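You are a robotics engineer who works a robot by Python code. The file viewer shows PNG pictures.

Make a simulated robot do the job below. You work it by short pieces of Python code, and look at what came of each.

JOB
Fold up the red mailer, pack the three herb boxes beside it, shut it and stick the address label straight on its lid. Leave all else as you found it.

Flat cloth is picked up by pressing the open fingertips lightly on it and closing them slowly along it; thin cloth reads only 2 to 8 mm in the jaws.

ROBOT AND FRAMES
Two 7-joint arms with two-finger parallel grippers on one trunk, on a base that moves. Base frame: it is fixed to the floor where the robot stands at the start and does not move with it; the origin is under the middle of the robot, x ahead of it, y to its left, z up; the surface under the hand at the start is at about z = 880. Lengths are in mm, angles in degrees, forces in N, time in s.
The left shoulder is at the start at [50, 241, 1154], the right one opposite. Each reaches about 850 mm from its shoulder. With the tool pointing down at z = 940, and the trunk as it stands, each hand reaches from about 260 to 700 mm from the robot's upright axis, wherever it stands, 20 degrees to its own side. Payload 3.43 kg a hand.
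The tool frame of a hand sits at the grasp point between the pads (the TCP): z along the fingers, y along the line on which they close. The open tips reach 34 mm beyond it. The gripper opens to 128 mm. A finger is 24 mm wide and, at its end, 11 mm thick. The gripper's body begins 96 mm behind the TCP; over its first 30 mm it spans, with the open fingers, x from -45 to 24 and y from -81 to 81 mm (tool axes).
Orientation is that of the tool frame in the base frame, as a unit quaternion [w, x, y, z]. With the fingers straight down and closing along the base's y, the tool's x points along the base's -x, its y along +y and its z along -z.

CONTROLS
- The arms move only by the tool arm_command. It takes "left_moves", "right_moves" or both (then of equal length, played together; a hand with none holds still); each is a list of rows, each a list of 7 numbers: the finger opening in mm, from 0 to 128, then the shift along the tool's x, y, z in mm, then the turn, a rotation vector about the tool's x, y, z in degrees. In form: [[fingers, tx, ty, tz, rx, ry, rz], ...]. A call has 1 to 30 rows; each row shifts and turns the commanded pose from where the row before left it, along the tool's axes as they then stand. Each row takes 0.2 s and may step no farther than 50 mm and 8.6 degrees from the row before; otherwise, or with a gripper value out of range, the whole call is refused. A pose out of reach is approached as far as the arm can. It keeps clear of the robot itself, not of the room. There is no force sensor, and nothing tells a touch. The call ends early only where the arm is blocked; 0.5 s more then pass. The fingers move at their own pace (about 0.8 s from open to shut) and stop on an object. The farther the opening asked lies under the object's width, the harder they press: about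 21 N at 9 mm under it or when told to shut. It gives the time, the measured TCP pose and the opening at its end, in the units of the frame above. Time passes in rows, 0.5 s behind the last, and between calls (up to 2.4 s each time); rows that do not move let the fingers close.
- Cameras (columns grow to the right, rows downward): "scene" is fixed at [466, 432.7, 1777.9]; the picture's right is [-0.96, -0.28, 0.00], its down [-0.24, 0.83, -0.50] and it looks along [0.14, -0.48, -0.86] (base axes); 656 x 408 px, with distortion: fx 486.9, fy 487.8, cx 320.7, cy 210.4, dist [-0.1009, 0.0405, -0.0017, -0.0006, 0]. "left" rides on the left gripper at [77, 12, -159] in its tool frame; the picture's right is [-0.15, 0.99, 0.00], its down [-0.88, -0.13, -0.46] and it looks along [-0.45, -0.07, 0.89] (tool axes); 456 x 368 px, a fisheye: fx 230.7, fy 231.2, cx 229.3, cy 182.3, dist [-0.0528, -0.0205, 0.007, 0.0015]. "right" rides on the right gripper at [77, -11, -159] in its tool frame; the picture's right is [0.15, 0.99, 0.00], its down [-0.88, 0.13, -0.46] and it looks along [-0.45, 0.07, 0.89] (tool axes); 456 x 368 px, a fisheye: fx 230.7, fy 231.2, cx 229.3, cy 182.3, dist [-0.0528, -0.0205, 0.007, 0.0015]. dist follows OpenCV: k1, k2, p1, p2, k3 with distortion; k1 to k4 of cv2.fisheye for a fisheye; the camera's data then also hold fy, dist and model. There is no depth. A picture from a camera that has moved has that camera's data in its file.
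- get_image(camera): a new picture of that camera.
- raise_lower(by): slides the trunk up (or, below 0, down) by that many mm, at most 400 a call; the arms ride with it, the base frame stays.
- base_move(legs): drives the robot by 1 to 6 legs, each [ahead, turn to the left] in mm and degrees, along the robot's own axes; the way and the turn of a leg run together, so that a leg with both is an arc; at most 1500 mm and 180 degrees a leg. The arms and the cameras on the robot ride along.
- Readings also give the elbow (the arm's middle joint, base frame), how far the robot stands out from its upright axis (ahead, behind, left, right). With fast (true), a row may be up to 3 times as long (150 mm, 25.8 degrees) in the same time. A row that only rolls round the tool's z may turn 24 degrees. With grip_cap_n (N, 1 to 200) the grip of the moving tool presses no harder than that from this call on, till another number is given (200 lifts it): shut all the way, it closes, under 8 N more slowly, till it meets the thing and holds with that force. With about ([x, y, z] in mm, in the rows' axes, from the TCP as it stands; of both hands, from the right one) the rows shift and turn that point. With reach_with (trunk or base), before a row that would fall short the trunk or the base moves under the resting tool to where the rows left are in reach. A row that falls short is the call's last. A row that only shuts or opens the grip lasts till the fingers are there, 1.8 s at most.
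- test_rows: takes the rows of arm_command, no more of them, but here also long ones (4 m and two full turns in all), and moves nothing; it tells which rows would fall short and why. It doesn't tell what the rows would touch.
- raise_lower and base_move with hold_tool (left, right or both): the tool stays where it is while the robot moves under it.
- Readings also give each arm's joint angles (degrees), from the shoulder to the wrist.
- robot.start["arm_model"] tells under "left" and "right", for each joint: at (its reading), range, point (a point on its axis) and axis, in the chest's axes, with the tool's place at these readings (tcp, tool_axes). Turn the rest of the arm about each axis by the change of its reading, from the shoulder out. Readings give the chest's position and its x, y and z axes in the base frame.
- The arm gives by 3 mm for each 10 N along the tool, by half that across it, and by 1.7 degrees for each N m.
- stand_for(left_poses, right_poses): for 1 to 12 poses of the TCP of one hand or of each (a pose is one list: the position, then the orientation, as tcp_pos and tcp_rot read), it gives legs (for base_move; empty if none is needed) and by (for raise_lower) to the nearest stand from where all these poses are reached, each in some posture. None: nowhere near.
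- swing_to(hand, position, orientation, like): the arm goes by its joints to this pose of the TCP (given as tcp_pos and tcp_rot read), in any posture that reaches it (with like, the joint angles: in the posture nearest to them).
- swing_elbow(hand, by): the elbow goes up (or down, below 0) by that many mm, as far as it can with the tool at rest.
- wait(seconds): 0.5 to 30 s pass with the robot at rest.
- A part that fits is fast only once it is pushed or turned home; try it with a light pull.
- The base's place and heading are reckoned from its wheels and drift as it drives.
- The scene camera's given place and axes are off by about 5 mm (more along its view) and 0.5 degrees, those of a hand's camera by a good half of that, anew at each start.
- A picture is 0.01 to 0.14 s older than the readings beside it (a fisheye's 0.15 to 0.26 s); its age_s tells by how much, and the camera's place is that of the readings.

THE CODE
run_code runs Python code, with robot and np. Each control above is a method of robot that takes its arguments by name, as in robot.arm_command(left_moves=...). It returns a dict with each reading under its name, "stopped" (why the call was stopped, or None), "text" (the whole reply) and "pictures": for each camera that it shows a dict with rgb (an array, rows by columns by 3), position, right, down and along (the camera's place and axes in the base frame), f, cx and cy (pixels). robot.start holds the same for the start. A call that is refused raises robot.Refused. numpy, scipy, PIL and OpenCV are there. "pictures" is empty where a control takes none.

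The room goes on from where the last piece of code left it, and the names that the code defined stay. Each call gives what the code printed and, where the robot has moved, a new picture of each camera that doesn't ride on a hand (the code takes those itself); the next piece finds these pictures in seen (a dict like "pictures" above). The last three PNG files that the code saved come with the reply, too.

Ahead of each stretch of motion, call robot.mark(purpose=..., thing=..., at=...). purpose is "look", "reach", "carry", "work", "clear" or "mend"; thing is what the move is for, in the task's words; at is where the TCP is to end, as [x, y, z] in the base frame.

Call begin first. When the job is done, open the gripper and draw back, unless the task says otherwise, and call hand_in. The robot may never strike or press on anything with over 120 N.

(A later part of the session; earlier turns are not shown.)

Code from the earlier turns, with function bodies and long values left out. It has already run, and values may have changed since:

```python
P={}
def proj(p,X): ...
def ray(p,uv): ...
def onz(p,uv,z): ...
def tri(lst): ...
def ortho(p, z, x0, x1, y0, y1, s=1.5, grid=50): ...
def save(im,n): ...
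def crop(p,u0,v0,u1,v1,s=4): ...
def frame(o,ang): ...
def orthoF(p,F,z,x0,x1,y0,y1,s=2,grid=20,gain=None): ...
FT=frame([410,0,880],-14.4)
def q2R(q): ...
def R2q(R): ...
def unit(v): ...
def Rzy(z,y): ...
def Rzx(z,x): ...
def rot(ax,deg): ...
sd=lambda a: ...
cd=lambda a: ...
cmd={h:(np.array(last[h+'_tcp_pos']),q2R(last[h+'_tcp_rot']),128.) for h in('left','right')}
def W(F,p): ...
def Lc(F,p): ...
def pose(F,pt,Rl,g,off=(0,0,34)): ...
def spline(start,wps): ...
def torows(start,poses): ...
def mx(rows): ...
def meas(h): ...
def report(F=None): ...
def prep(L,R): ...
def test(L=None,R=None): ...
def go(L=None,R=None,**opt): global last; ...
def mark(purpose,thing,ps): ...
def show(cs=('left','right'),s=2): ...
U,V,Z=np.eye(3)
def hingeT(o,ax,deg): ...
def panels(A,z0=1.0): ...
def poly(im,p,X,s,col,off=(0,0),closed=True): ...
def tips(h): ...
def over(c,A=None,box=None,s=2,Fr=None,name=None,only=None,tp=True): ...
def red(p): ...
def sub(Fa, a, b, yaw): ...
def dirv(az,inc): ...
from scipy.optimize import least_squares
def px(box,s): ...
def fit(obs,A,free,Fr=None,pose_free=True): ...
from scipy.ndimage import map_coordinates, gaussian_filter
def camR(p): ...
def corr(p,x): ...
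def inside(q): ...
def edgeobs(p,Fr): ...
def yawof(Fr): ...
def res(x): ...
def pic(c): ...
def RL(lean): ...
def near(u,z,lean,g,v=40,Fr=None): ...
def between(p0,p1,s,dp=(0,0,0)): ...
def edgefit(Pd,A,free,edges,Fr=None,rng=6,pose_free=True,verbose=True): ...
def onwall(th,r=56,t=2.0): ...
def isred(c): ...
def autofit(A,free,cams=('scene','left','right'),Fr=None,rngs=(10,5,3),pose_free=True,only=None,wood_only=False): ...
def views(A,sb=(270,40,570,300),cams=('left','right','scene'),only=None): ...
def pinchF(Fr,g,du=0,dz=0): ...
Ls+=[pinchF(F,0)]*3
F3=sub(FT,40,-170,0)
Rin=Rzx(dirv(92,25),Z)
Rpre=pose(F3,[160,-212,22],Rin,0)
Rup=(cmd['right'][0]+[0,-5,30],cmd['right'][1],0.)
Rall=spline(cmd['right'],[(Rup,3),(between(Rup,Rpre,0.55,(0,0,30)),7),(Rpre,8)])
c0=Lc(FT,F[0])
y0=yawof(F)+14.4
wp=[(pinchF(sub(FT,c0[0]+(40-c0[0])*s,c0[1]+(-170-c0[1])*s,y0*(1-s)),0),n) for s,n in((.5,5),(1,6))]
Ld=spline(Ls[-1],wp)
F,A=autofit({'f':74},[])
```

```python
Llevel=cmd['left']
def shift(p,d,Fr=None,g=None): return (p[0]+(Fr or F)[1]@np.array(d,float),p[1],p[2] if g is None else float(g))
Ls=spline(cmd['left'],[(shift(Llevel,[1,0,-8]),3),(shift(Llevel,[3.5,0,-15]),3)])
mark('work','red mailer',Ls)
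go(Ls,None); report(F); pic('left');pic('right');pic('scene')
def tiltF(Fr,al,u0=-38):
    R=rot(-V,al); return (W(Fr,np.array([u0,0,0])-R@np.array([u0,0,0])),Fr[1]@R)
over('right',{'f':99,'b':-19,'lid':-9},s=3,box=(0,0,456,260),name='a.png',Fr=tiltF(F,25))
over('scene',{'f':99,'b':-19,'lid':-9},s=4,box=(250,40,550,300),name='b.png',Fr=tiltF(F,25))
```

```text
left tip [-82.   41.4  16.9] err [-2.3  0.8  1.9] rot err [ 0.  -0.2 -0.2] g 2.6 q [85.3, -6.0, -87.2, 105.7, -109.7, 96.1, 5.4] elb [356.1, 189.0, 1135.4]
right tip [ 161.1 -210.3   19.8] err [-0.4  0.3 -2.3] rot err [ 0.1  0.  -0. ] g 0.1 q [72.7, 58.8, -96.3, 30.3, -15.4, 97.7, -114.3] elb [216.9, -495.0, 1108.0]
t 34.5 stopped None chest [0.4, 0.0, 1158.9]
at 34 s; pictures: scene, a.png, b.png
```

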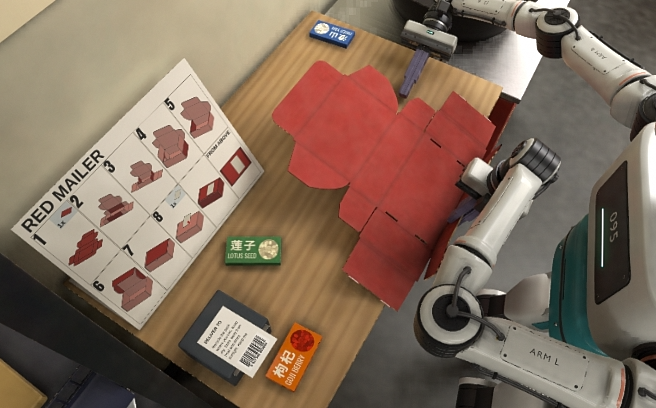

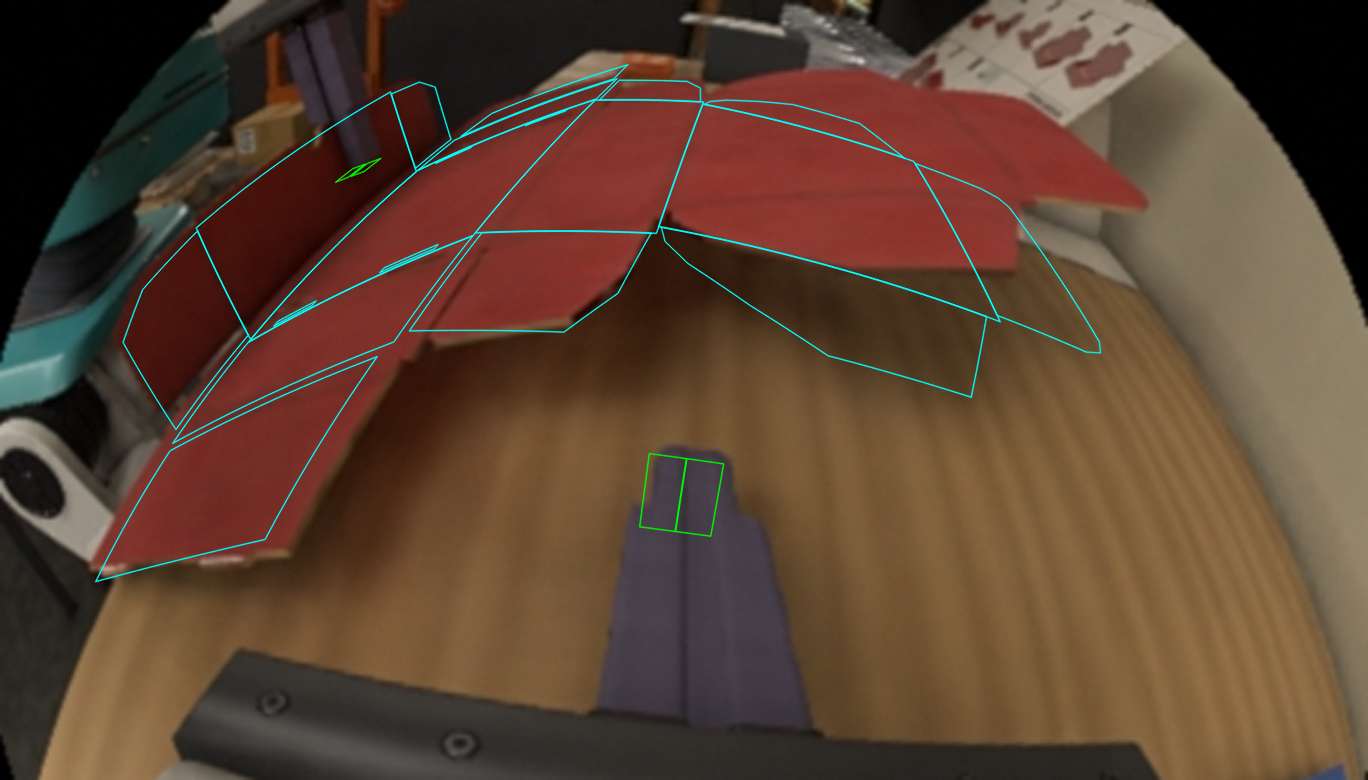

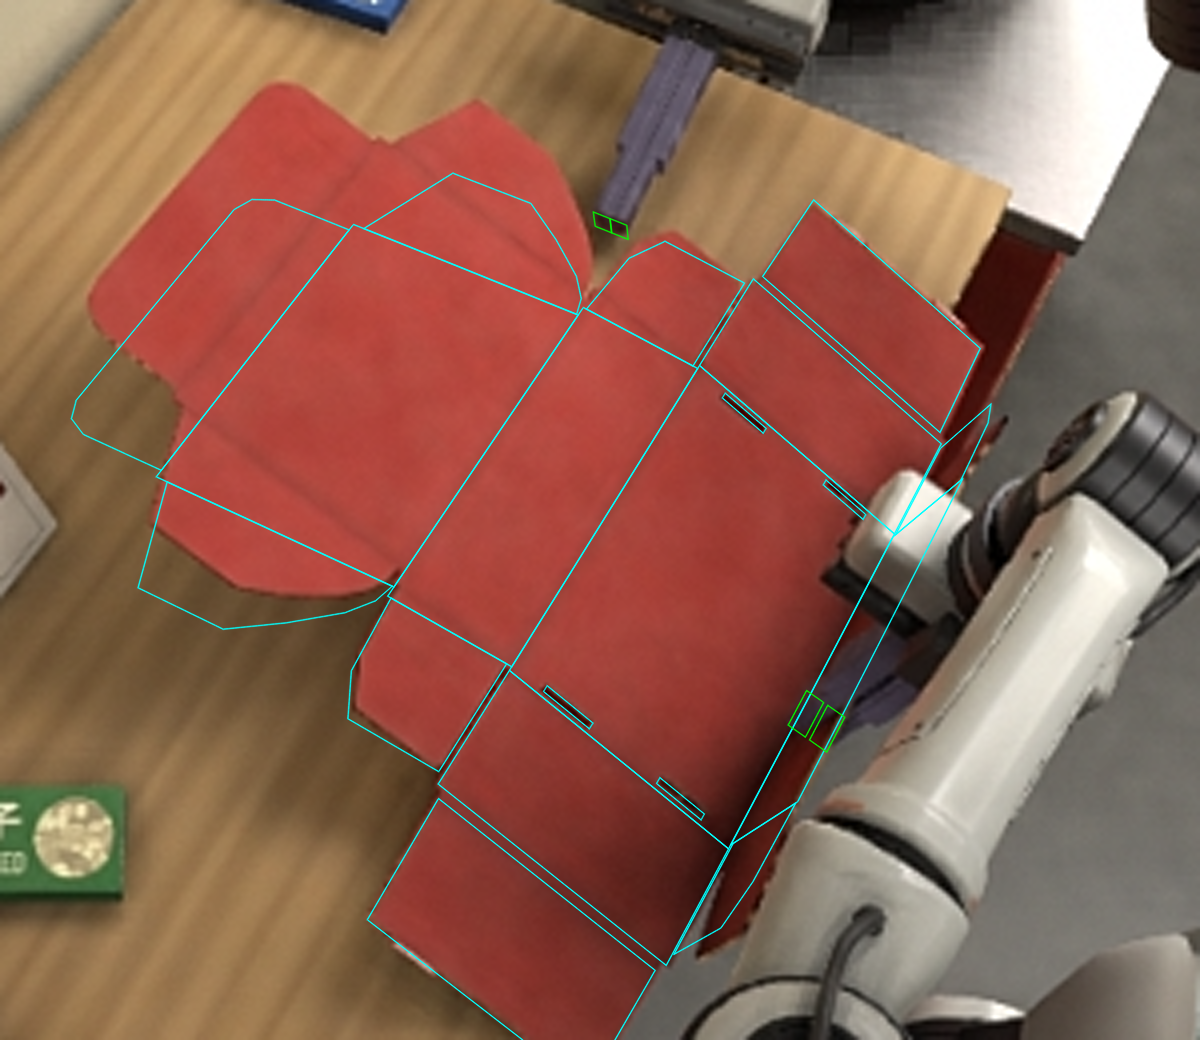

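```python
Ri=pose(F,[160,-88,17],Rzx(dirv(92,20),Z),0)
Rs=spline(cmd['right'],[(pose(F,[160,-150,18],Rzx(dirv(92,22),Z),0),3),(Ri,4)])
def far(u,z,lean,g,v=0): return pose(F,[u,v,z],RL(lean),g,(0,-g/2,34))
La=spline(cmd['left'],[(shift(Llevel,[0,0,-4.5]),4)])
La+=[shift(La[-1],[0,0,0],g=60),shift(La[-1],[0,0,1],g=110)]
La+=spline(La[-1],[(far(-12,32,26,128,v=25),3),(far(8,18,38,128,v=3),4),(far(10,-5,40,128),4)])
test([cmd['left']]*7+La,Rs)
```

```text
24 {'left_moves': (np.float64(12.4), np.float64(4.1)), 'right_moves': (np.float64(25.1), np.float64(1.3))}
every row is in reach
at 34 s; pictures: scene
```

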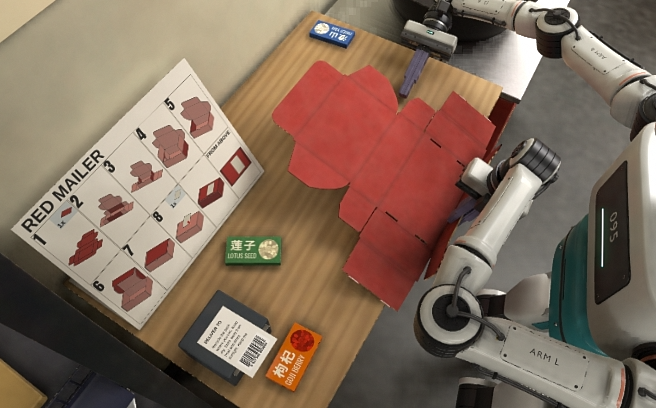

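```python
La=spline(cmd['left'],[(shift(Llevel,[1,0,-8]),3)])
La+=[shift(La[-1],[0,0,0],g=60),shift(La[-1],[0,0,1],g=110)]
La+=spline(La[-1],[(far(-12,34,26,128,v=25),3),(far(8,22,38,128,v=3),4),(far(10,-5,40,128),5)])
mark('reach','red mailer',Rs)
go([cmd['left']]*6+La,Rs); report(F); pic('left');pic('right');pic('scene')
views({'f':74,'b':27},sb=(250,20,550,280))
```

```text
left tip [-37.3   0.5 -36. ] err [0.7 0.4 9.2] rot err [-0.4 -2.4  0.6] g 128.1 q [83.0, -16.9, -108.0, 104.2, -140.4, 92.3, 23.6] elb [335.4, 135.2, 1112.9]
right tip [158.2 -87.2  14.4] err [-1.6  0.8 -2.6] rot err [0.1 0.1 0.2] g 0.1 q [69.3, 60.6, -92.2, 55.7, -13.1, 76.5, -109.1] elb [207.5, -502.2, 1101.8]
t 39.6 stopped None chest [-1.6, -0.5, 1158.6]
at 40 s; pictures: scene, a.png, b.png, c.png
```

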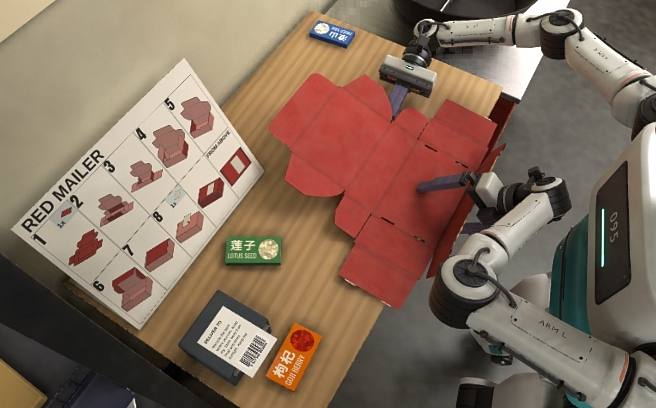

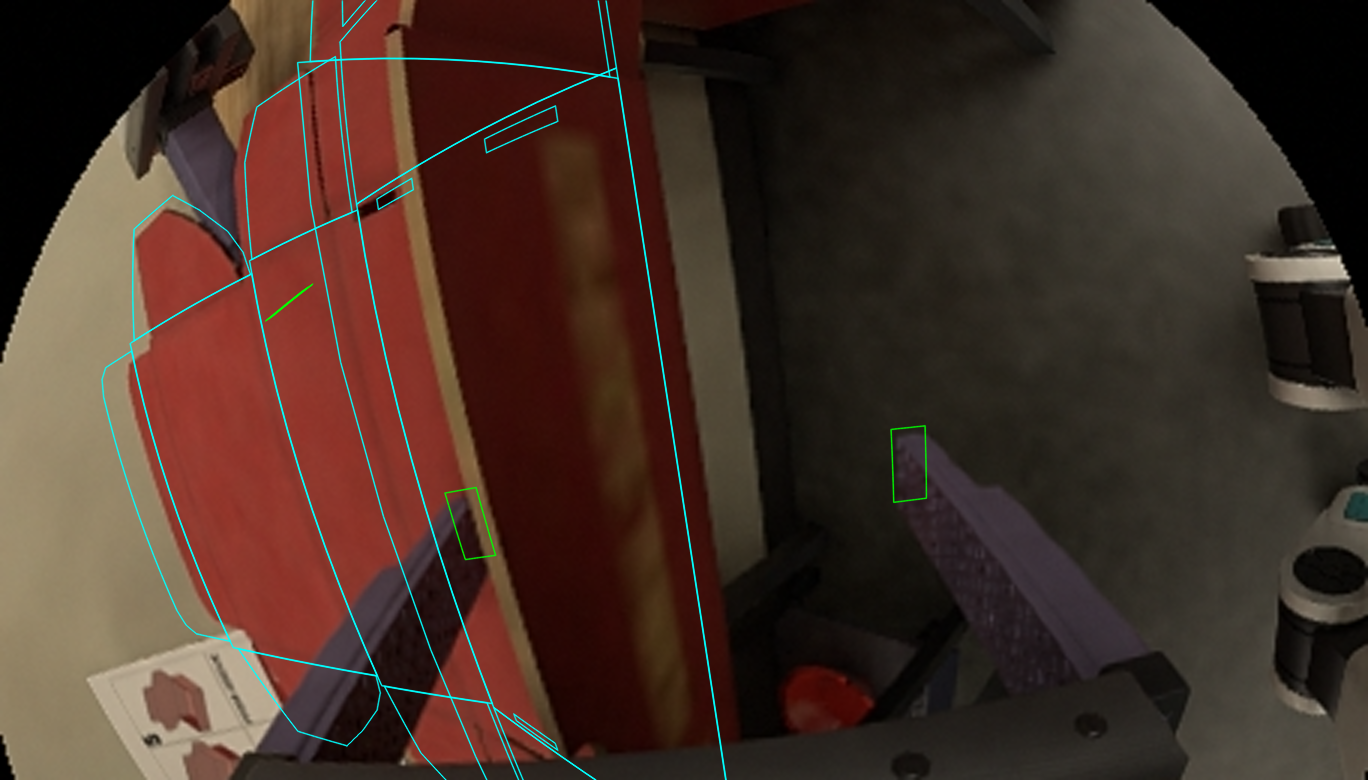

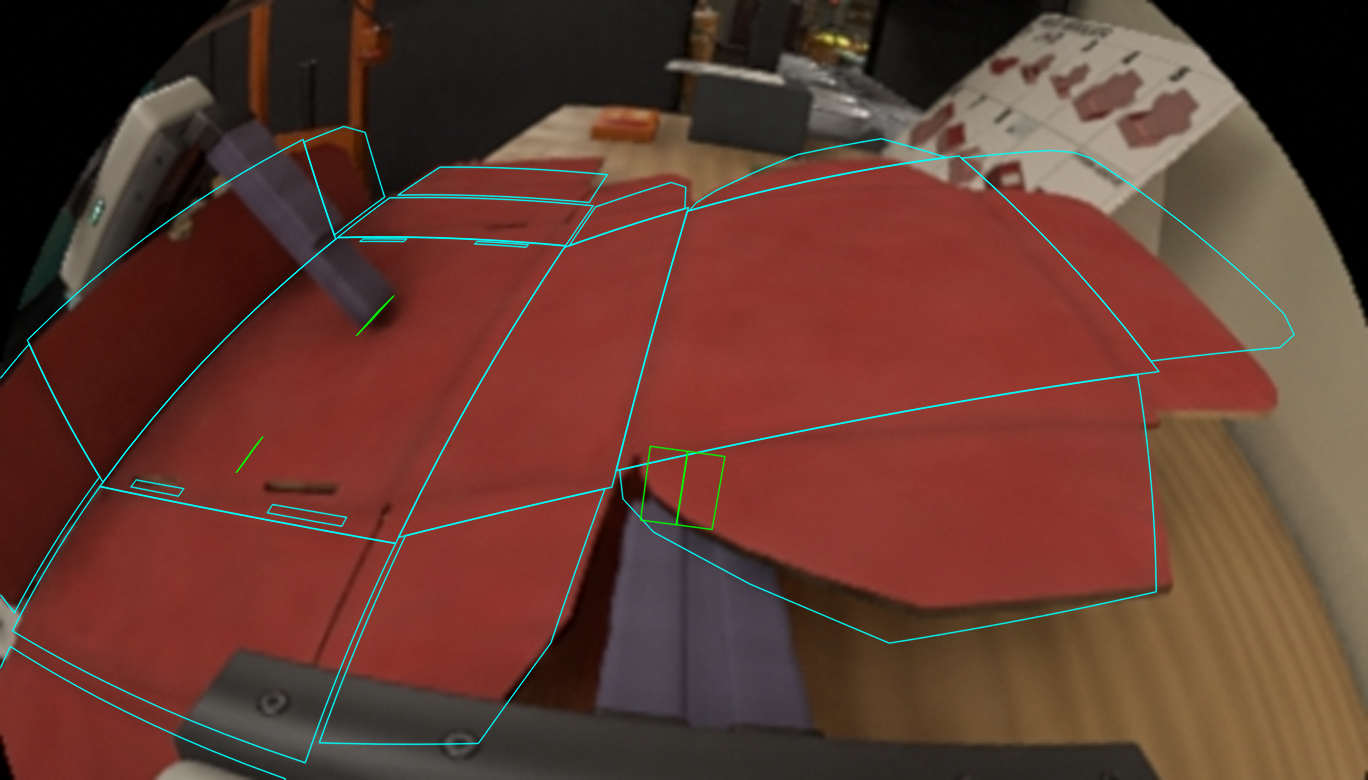

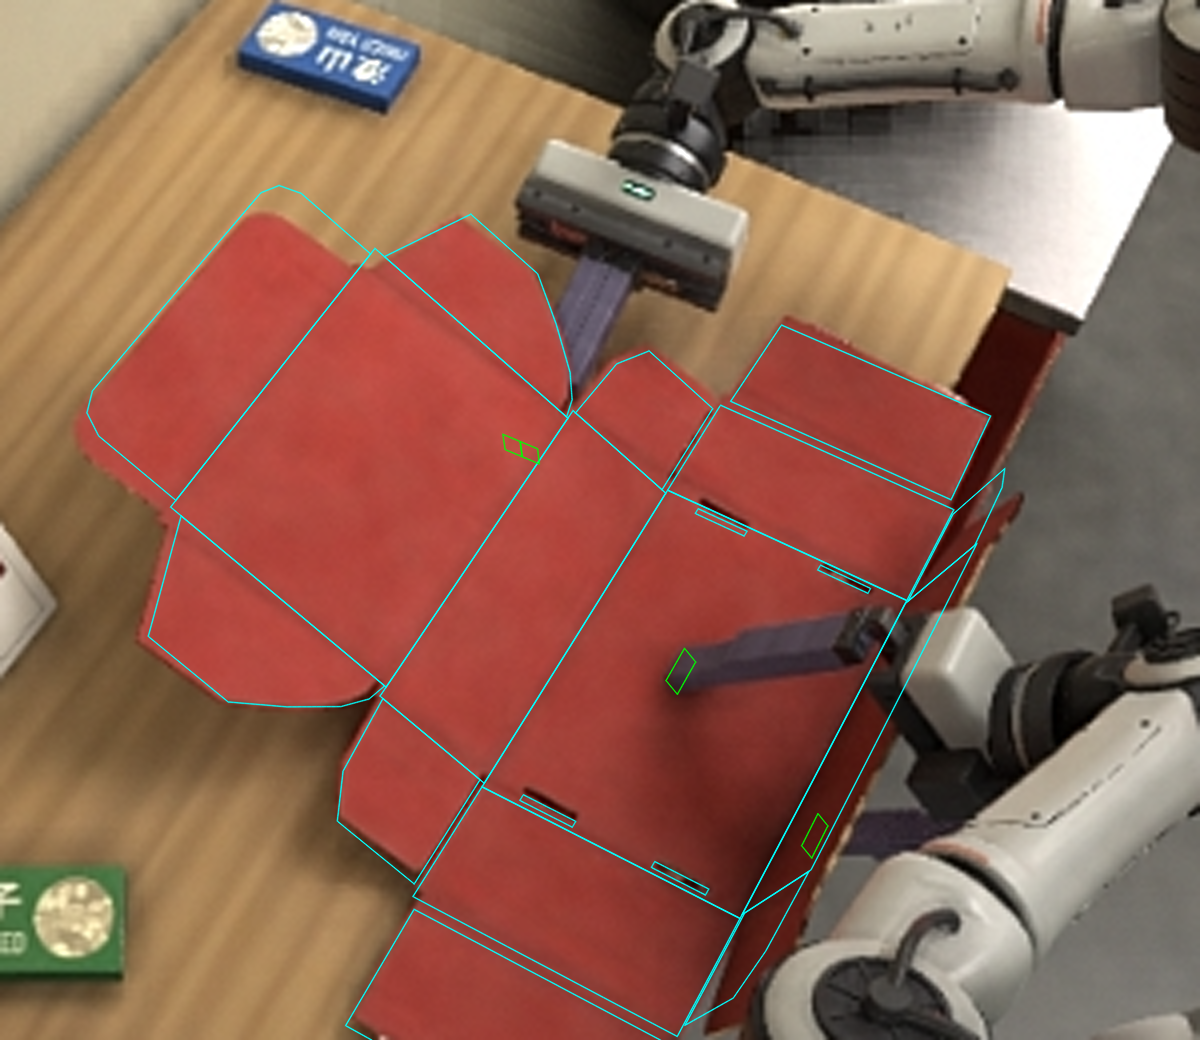

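```python
def fitT(obs,A,free,al0=5):
    def mk(x):
        Fx=frame(F[0]+F[1]@[x[0],x[1],0],yawof(F)+x[2]); Fx=tiltF(Fx,x[3],-38-x[0]); B=dict(A);B.update(zip(free,x[4:])); return Fx,B
    def res(x):
        Fx,B=mk(x); pn=panels(B); r=[]
        for c,n,i,uv in obs:
            p=P[c]; X=W(Fx,pn[n][i]); r+=list((proj(p,X)-uv)*np.linalg.norm(X-p['position'])/p['f'])
        return np.r_[r,.1*x[:3]]
    s=least_squares(res,np.r_[0,0,0,al0,[A[k] for k in free]],loss='soft_l1',f_scale=2.); print(s.x,free,np.linalg.norm(res(s.x)[:-3].reshape(-1,2),axis=1)); return mk(s.x)
a=px((250,20),4); b=px((0,0),3)
obs=[('scene','iR',2,a(787,317)),('scene','iL',2,a(346,1012)),('scene','flL',5,a(138,638)),('scene','flR',5,a(468,214)),('scene','ebL',2,a(338,816)),('scene','base',1,a(668,480)),('scene','base',2,a(487,772)),
('right','base',1,b(388,508)),('right','flR',5,b(1171,588)),('right','back',1,b(622,463)),('left','front',1,b(398,28)),('right','lid',1,b(1158,425))]
Fx,B=fitT(obs,{'f':70,'b':18,'lid':0,'flR':0},['f','b','lid','flR'])
print(Lc(F,panels(B)['front']@Fx[1].T+Fx[0]))
p,R,g=meas('left'); print('wall top in tool',(panels(B)['front']@Fx[1].T+Fx[0]-p)@R)
over('right',B,s=6,box=(0,10,170,170),name='a.png',Fr=Fx); over('scene',B,s=8,box=(400,140,540,260),name='b.png',Fr=Fx)
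print([Lc(F,X) for X in tips('left')])
```

```text
[-0.6  0.9 -0.2  5.8 70.3 17.7 -5.7  9.6] ['f', 'b', 'lid', 'flR'] [1.7 3.  1.6 2.8 2.1 2.8 3.1 2.1 0.5 1.9 1.  0.6]
[[ -75.9 -111.4   -2.8]
 [-107.8 -111.2   64. ]
 [-107.   113.8   64. ]
 [ -75.1  113.6   -2.8]]
wall top in tool [[ 111.7    7.5  -16.7]
 [ 111.7  -14.   -87.5]
 [-113.2  -17.3  -86.7]
 [-113.3    4.2  -15.9]]
[array([[-84.7,  11.7, -79.3],
       [-84.5, -12.3, -79.1],
       [-92.6, -12.4, -86.5],
       [-92.8,  11.6, -86.7]]), array([[  9.9,  13.2,   7.1],
       [ 10.1, -10.8,   7.3],
       [ 18.2, -10.7,  14.7],
       [ 18. ,  13.3,  14.5]])]
at 40 s; pictures: a.png, b.png
```

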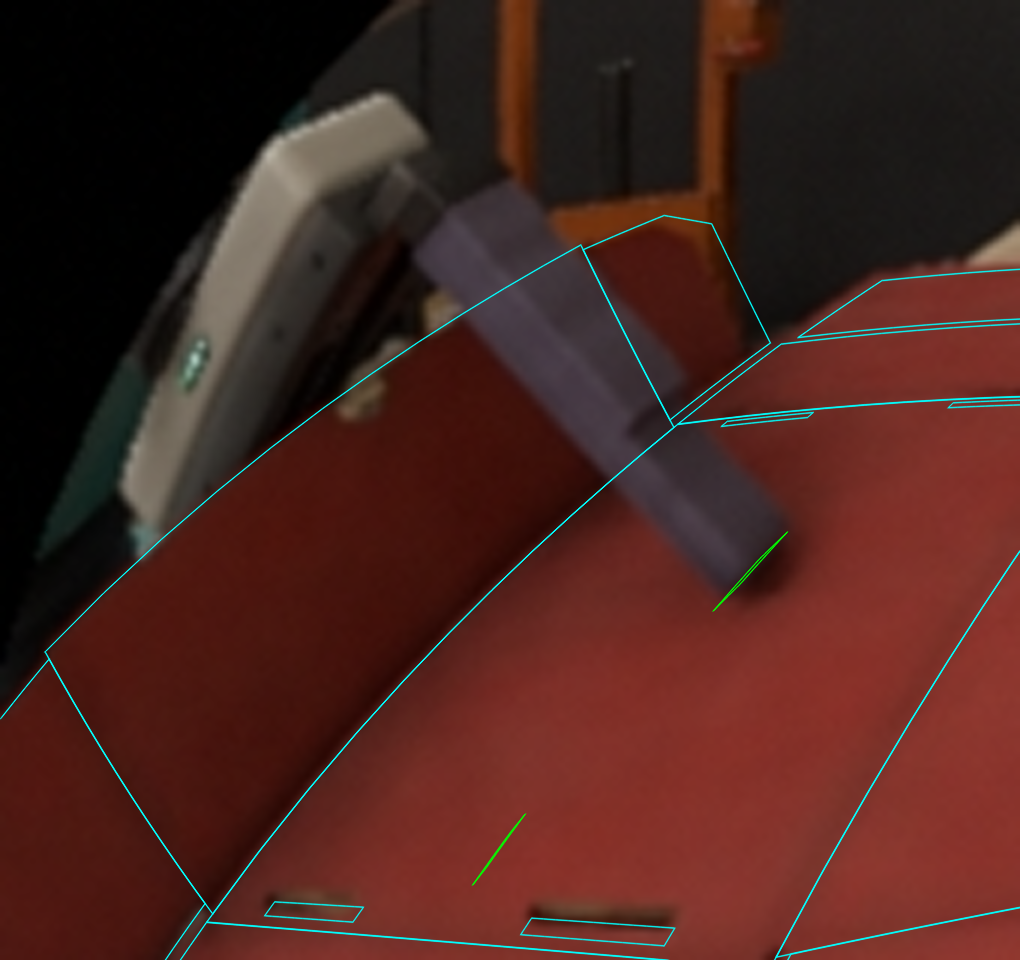

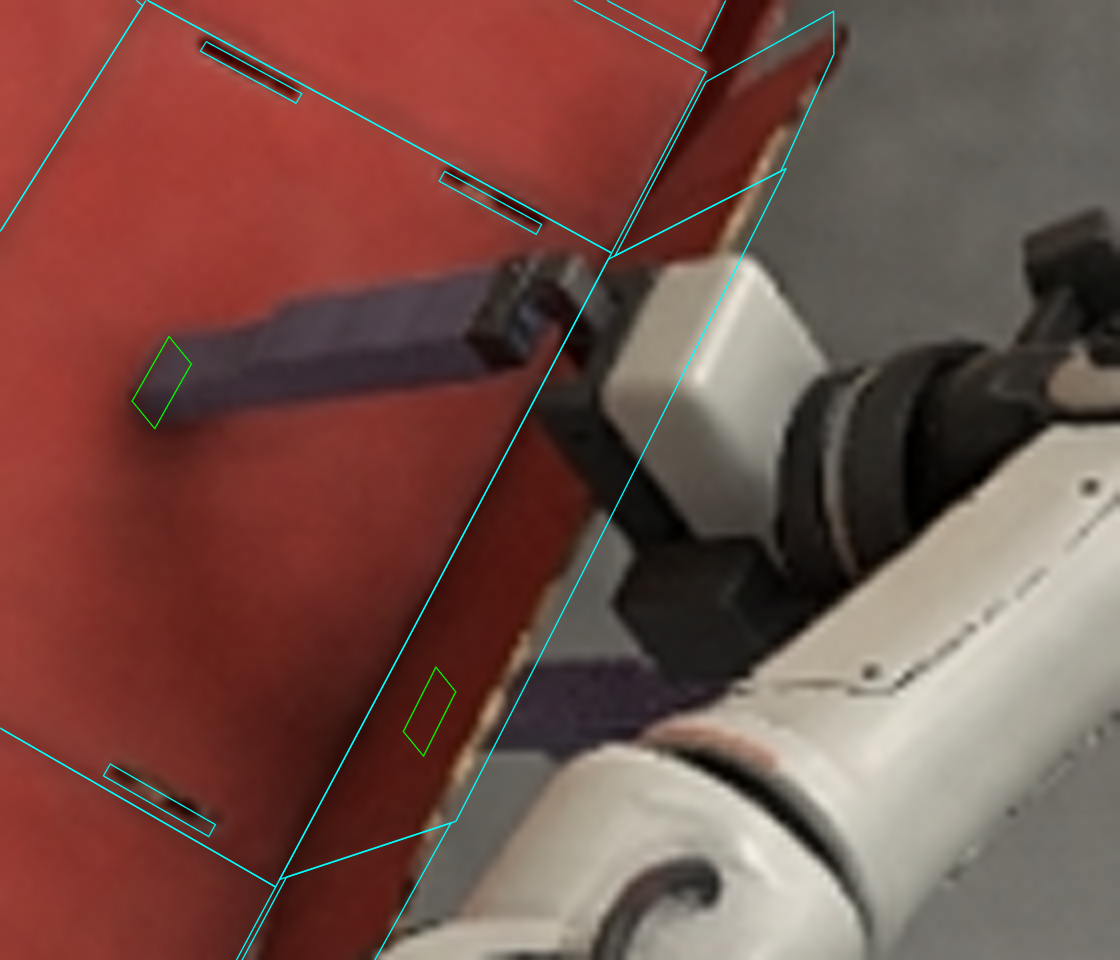

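```python
def backtip(th,r,inc,v=-88,az=94):
    d=11*sd(th)+12*abs(cd(th))+1.3
    return pose(F,[75+r*cd(th)+d*sd(th),v,1.2+r*sd(th)-d*cd(th)],Rzx(dirv(az,inc),Z),0)
Ls=spline(cmd['left'],[(far(10,-3.5,31,128),4)])
Rs=[cmd['right']]*2+spline(cmd['right'],[(backtip(32,84,14),3),(backtip(50,84,4),3),(backtip(70,80,0),3)])
Rs2=spline(Rs[-1],[(backtip(90,66,4),3),(backtip(110,58,10),3),(backtip(128,58,14),3)])
test(Ls,Rs+Rs2)
mark('work','red mailer',Rs)
go(Ls,Rs); report(F); pic('left');pic('right');pic('scene')
views({'f':74,'b':70},sb=(280,20,580,280))
```

```text
20 {'left_moves': (np.float64(4.4), np.float64(3.1)), 'right_moves': (np.float64(12.8), np.float64(3.8))}
every row is in reach
left tip [-44.6  -0.9 -28.9] err [-0.8 -0.9  6.8] rot err [-0.2 -2.3  0.2] g 128.1 q [83.8, -14.8, -101.4, 102.2, -130.3, 90.4, 16.3] elb [342.7, 142.4, 1122.1]
right tip [117.1 -86.7  68.7] err [-0.1  1.3 -2.3] rot err [-0.1  0.2 -0.1] g 0.1 q [61.1, 64.6, -88.1, 60.3, 3.9, 84.8, -117.1] elb [181.7, -510.9, 1083.9]
t 42.1 stopped None chest [-1.3, -0.7, 1158.2]
at 42 s; pictures: scene, a.png, b.png, c.png
```

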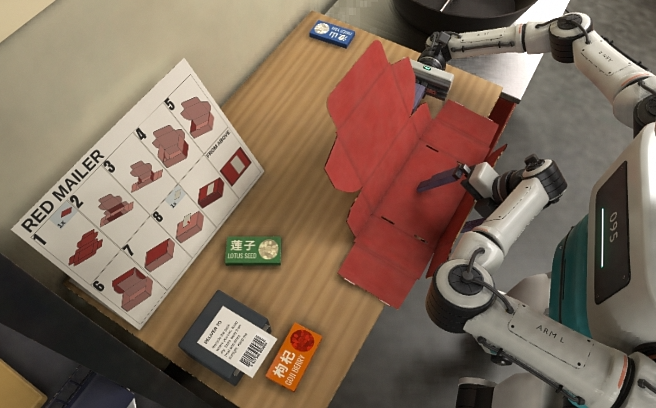

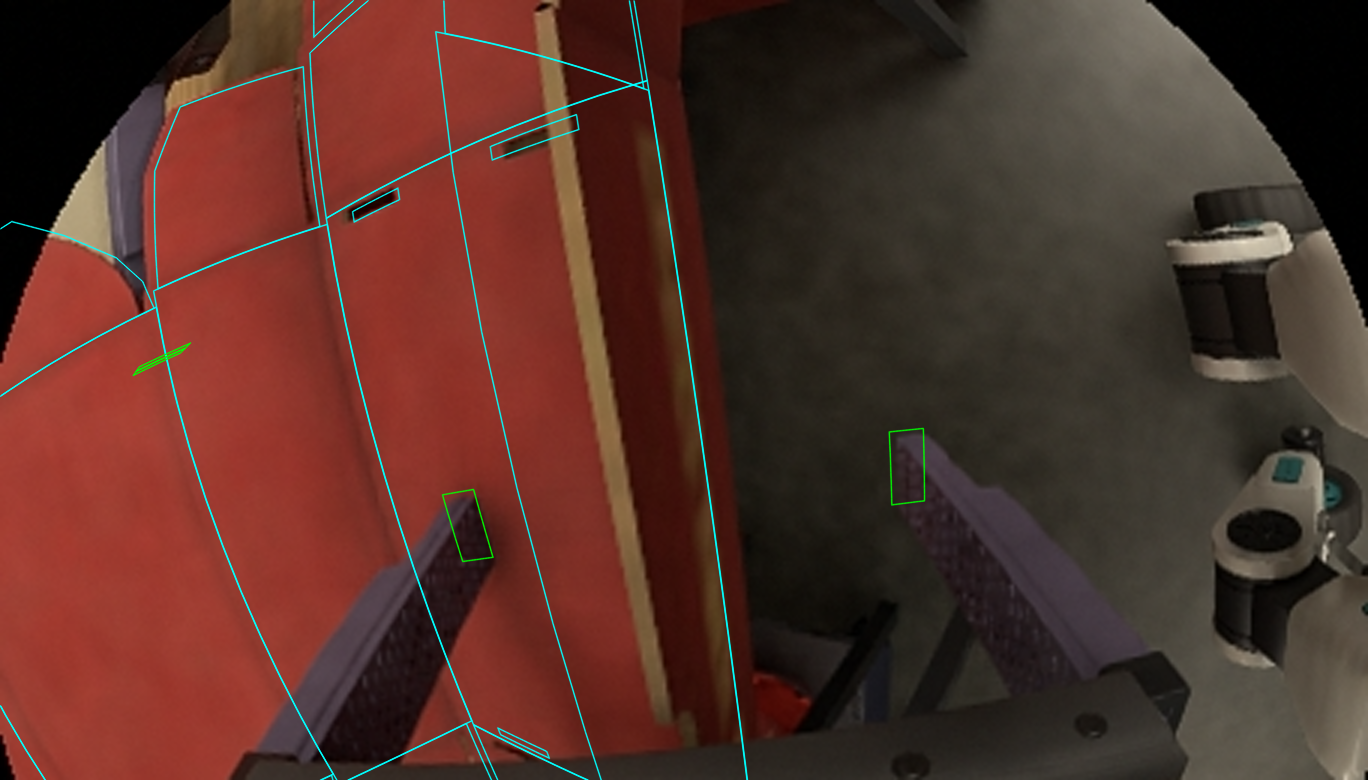

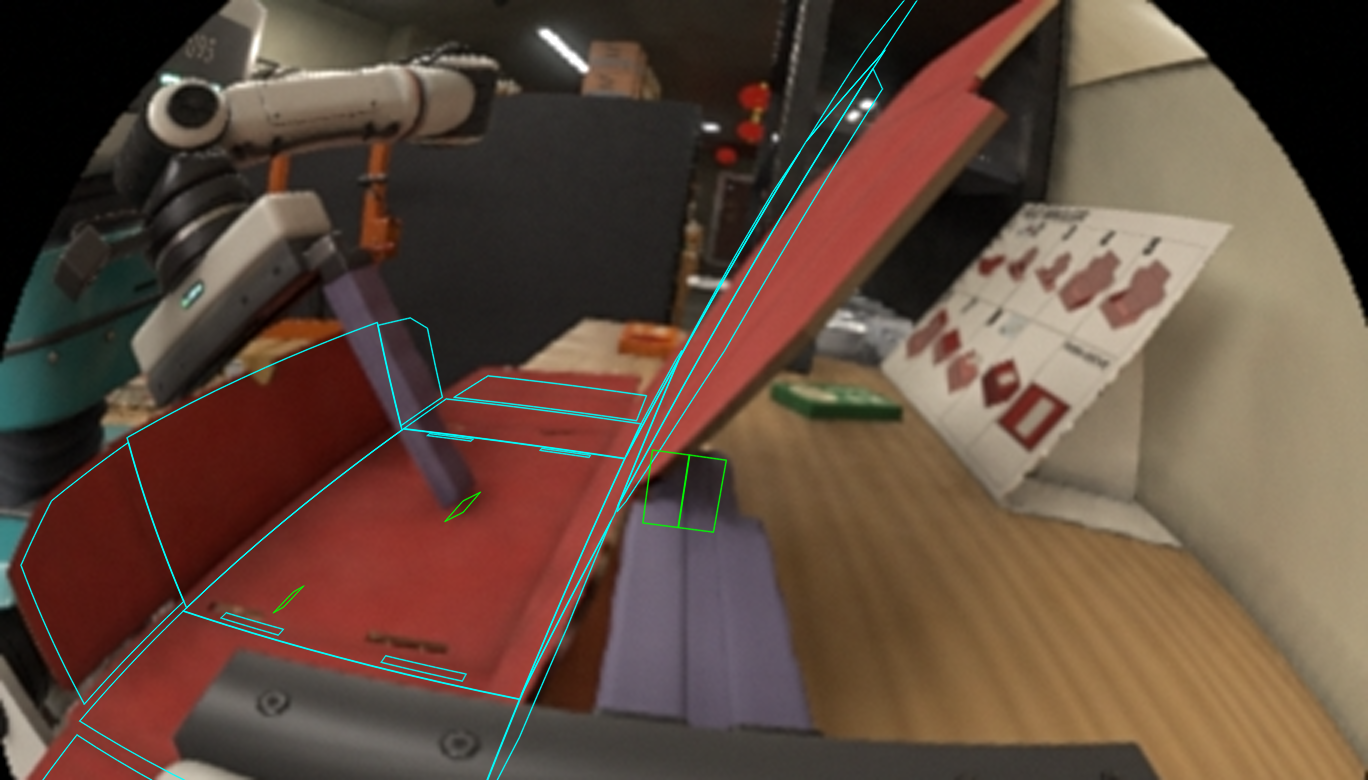

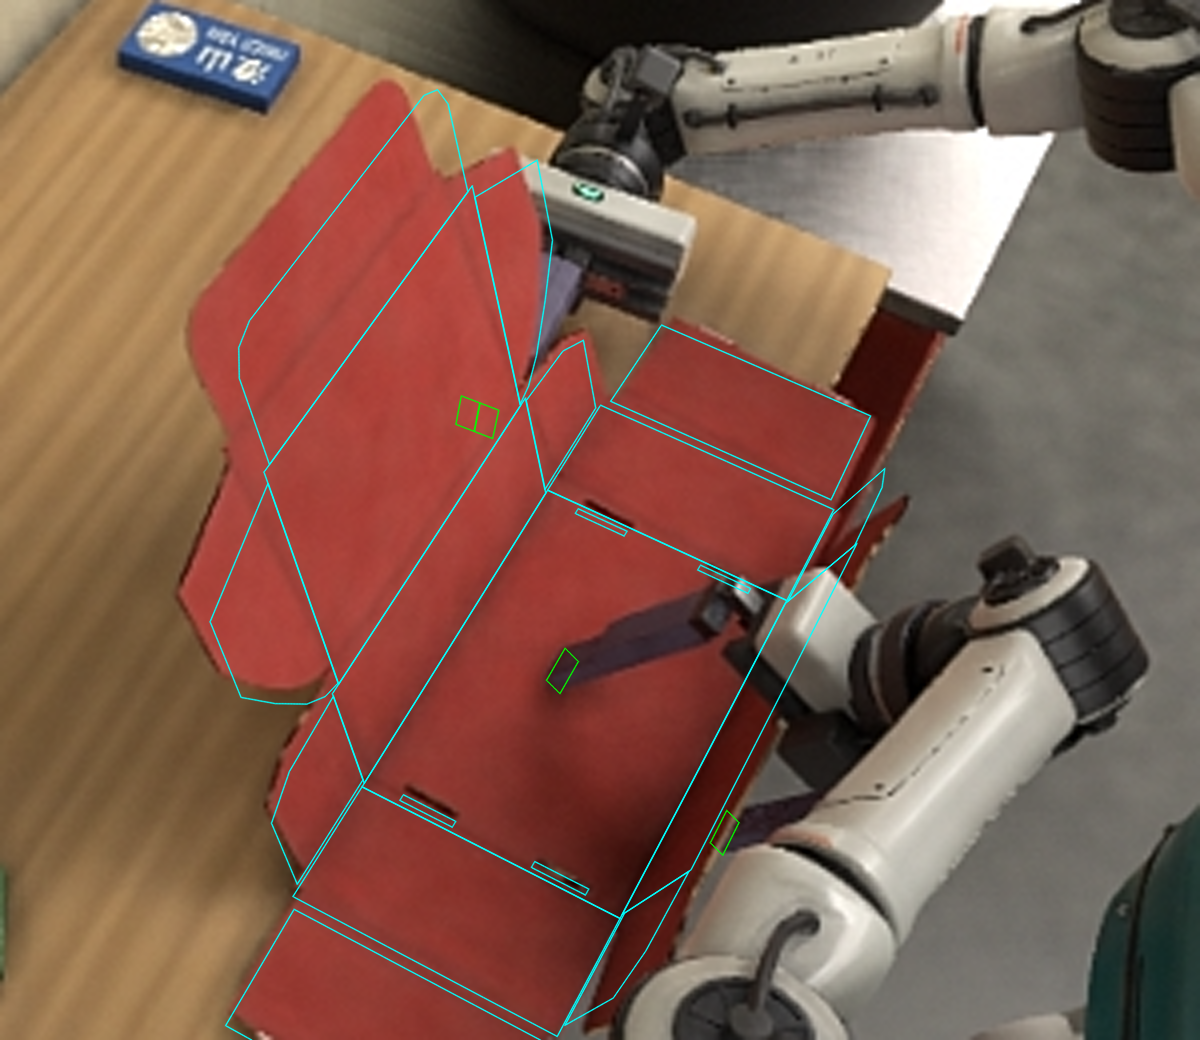

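```python
a=px((280,20),4); b=px((0,0),3)
obs=[('scene','iR',2,a(675,319)),('scene','iL',2,a(226,1012)),('scene','flL',5,a(178,595)),('scene','flR',5,a(514,148)),('scene','ebL',2,a(268,806)),('scene','ebR',2,a(584,329)),
('right','flR',5,b(1003,113)),('left','front',1,b(547,8)),('scene','slot1R',1,a(587,503)),('scene','slot1L',1,a(405,789)),('right','slot1R',1,b(445,645)),('right','slot1R',0,b(367,634)),('left','slot1R',1,b(348,216))]
Fx,B=fitT(obs,{'f':70,'b':65,'lid':-5,'flR':0},['f','b','lid','flR'])
print(Lc(F,panels(B)['back']@Fx[1].T+Fx[0])); print([Lc(F,X) for X in tips('left')][1])
over('right',B,s=3,box=(0,0,456,260),name='a.png',Fr=Fx); over('scene',B,s=4,box=(280,20,580,280),name='b.png',Fr=Fx)
```

```text
[-3.3 -0.3 -1.   5.4 73.3 56.6  2.4 -3.8] ['f', 'b', 'lid', 'flR'] [2.1 1.2 0.7 2.5 2.6 1.7 3.2 0.3 2.2 2.5 2.6 2.4 2.9]
[[  69.2 -114.    11.4]
 [ 103.3 -114.6   75.9]
 [ 107.2  110.4   75.9]
 [  73.   111.    11.4]]
[[  9.   11.5   6.1]
 [  9.1 -12.5   6.2]
 [ 18.3 -12.5  12.3]
 [ 18.2  11.5  12.2]]
at 42 s; pictures: a.png, b.png
```

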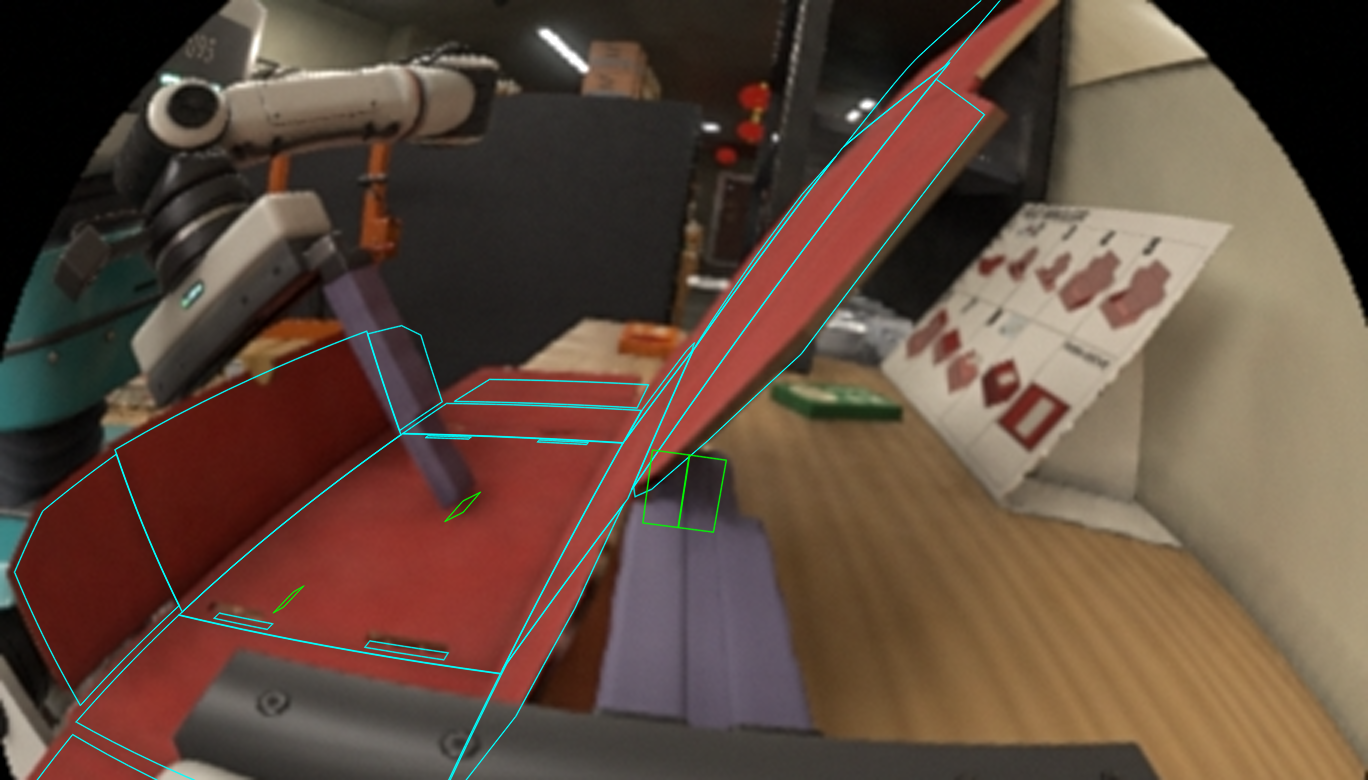

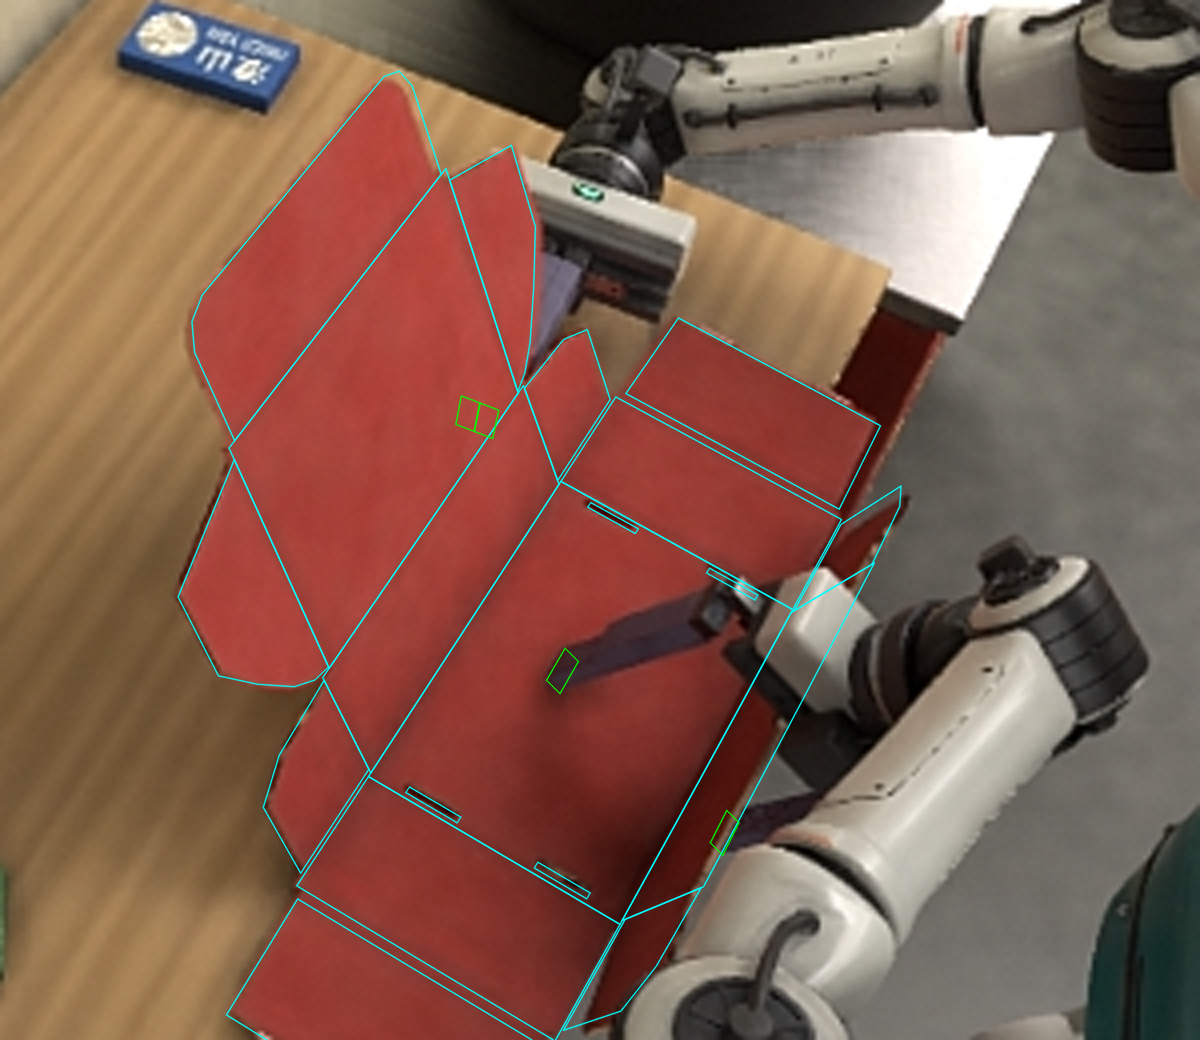

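```python
def backtip(th,r,inc,v=-88,az=96,c=(71,2)):
    d=11*sd(th)+12*abs(cd(th))+1.3
    return pose(F,[c[0]+r*cd(th)+d*sd(th),v,c[1]+r*sd(th)-d*cd(th)+2],Rzx(dirv(az,inc),Z),0)
Rs=spline(cmd['right'],[(backtip(78,62,3,-72,c=(71,9)),3),(backtip(98,60,6,-64,c=(71,6)),3),(backtip(116,59,10,-62),3),(backtip(130,58,14,-62),3)])
mark('work','red mailer',Rs)
go(None,Rs); report(F); pic('left');pic('right');pic('scene')
views({'f':74,'b':130},sb=(280,20,580,280))
```

```text
left tip [-45.3  -1.4 -31.5] err [-1.2 -1.4  4.5] rot err [-0.2 -1.5  0.2] g 128.1 q [83.5, -14.7, -101.3, 101.9, -129.6, 90.1, 15.8] elb [341.3, 144.3, 1122.3]
right tip [ 47.1 -59.6  61.4] err [-0.2  2.3  1.5] rot err [ 0.5 -0.3 -0.2] g 0.1 q [64.9, 78.6, -88.9, 89.2, -9.8, 66.3, -110.3] elb [122.6, -539.0, 1125.7]
t 45.0 stopped None chest [-1.4, -0.5, 1158.2]
at 45 s; pictures: scene, a.png, b.png, c.png
```

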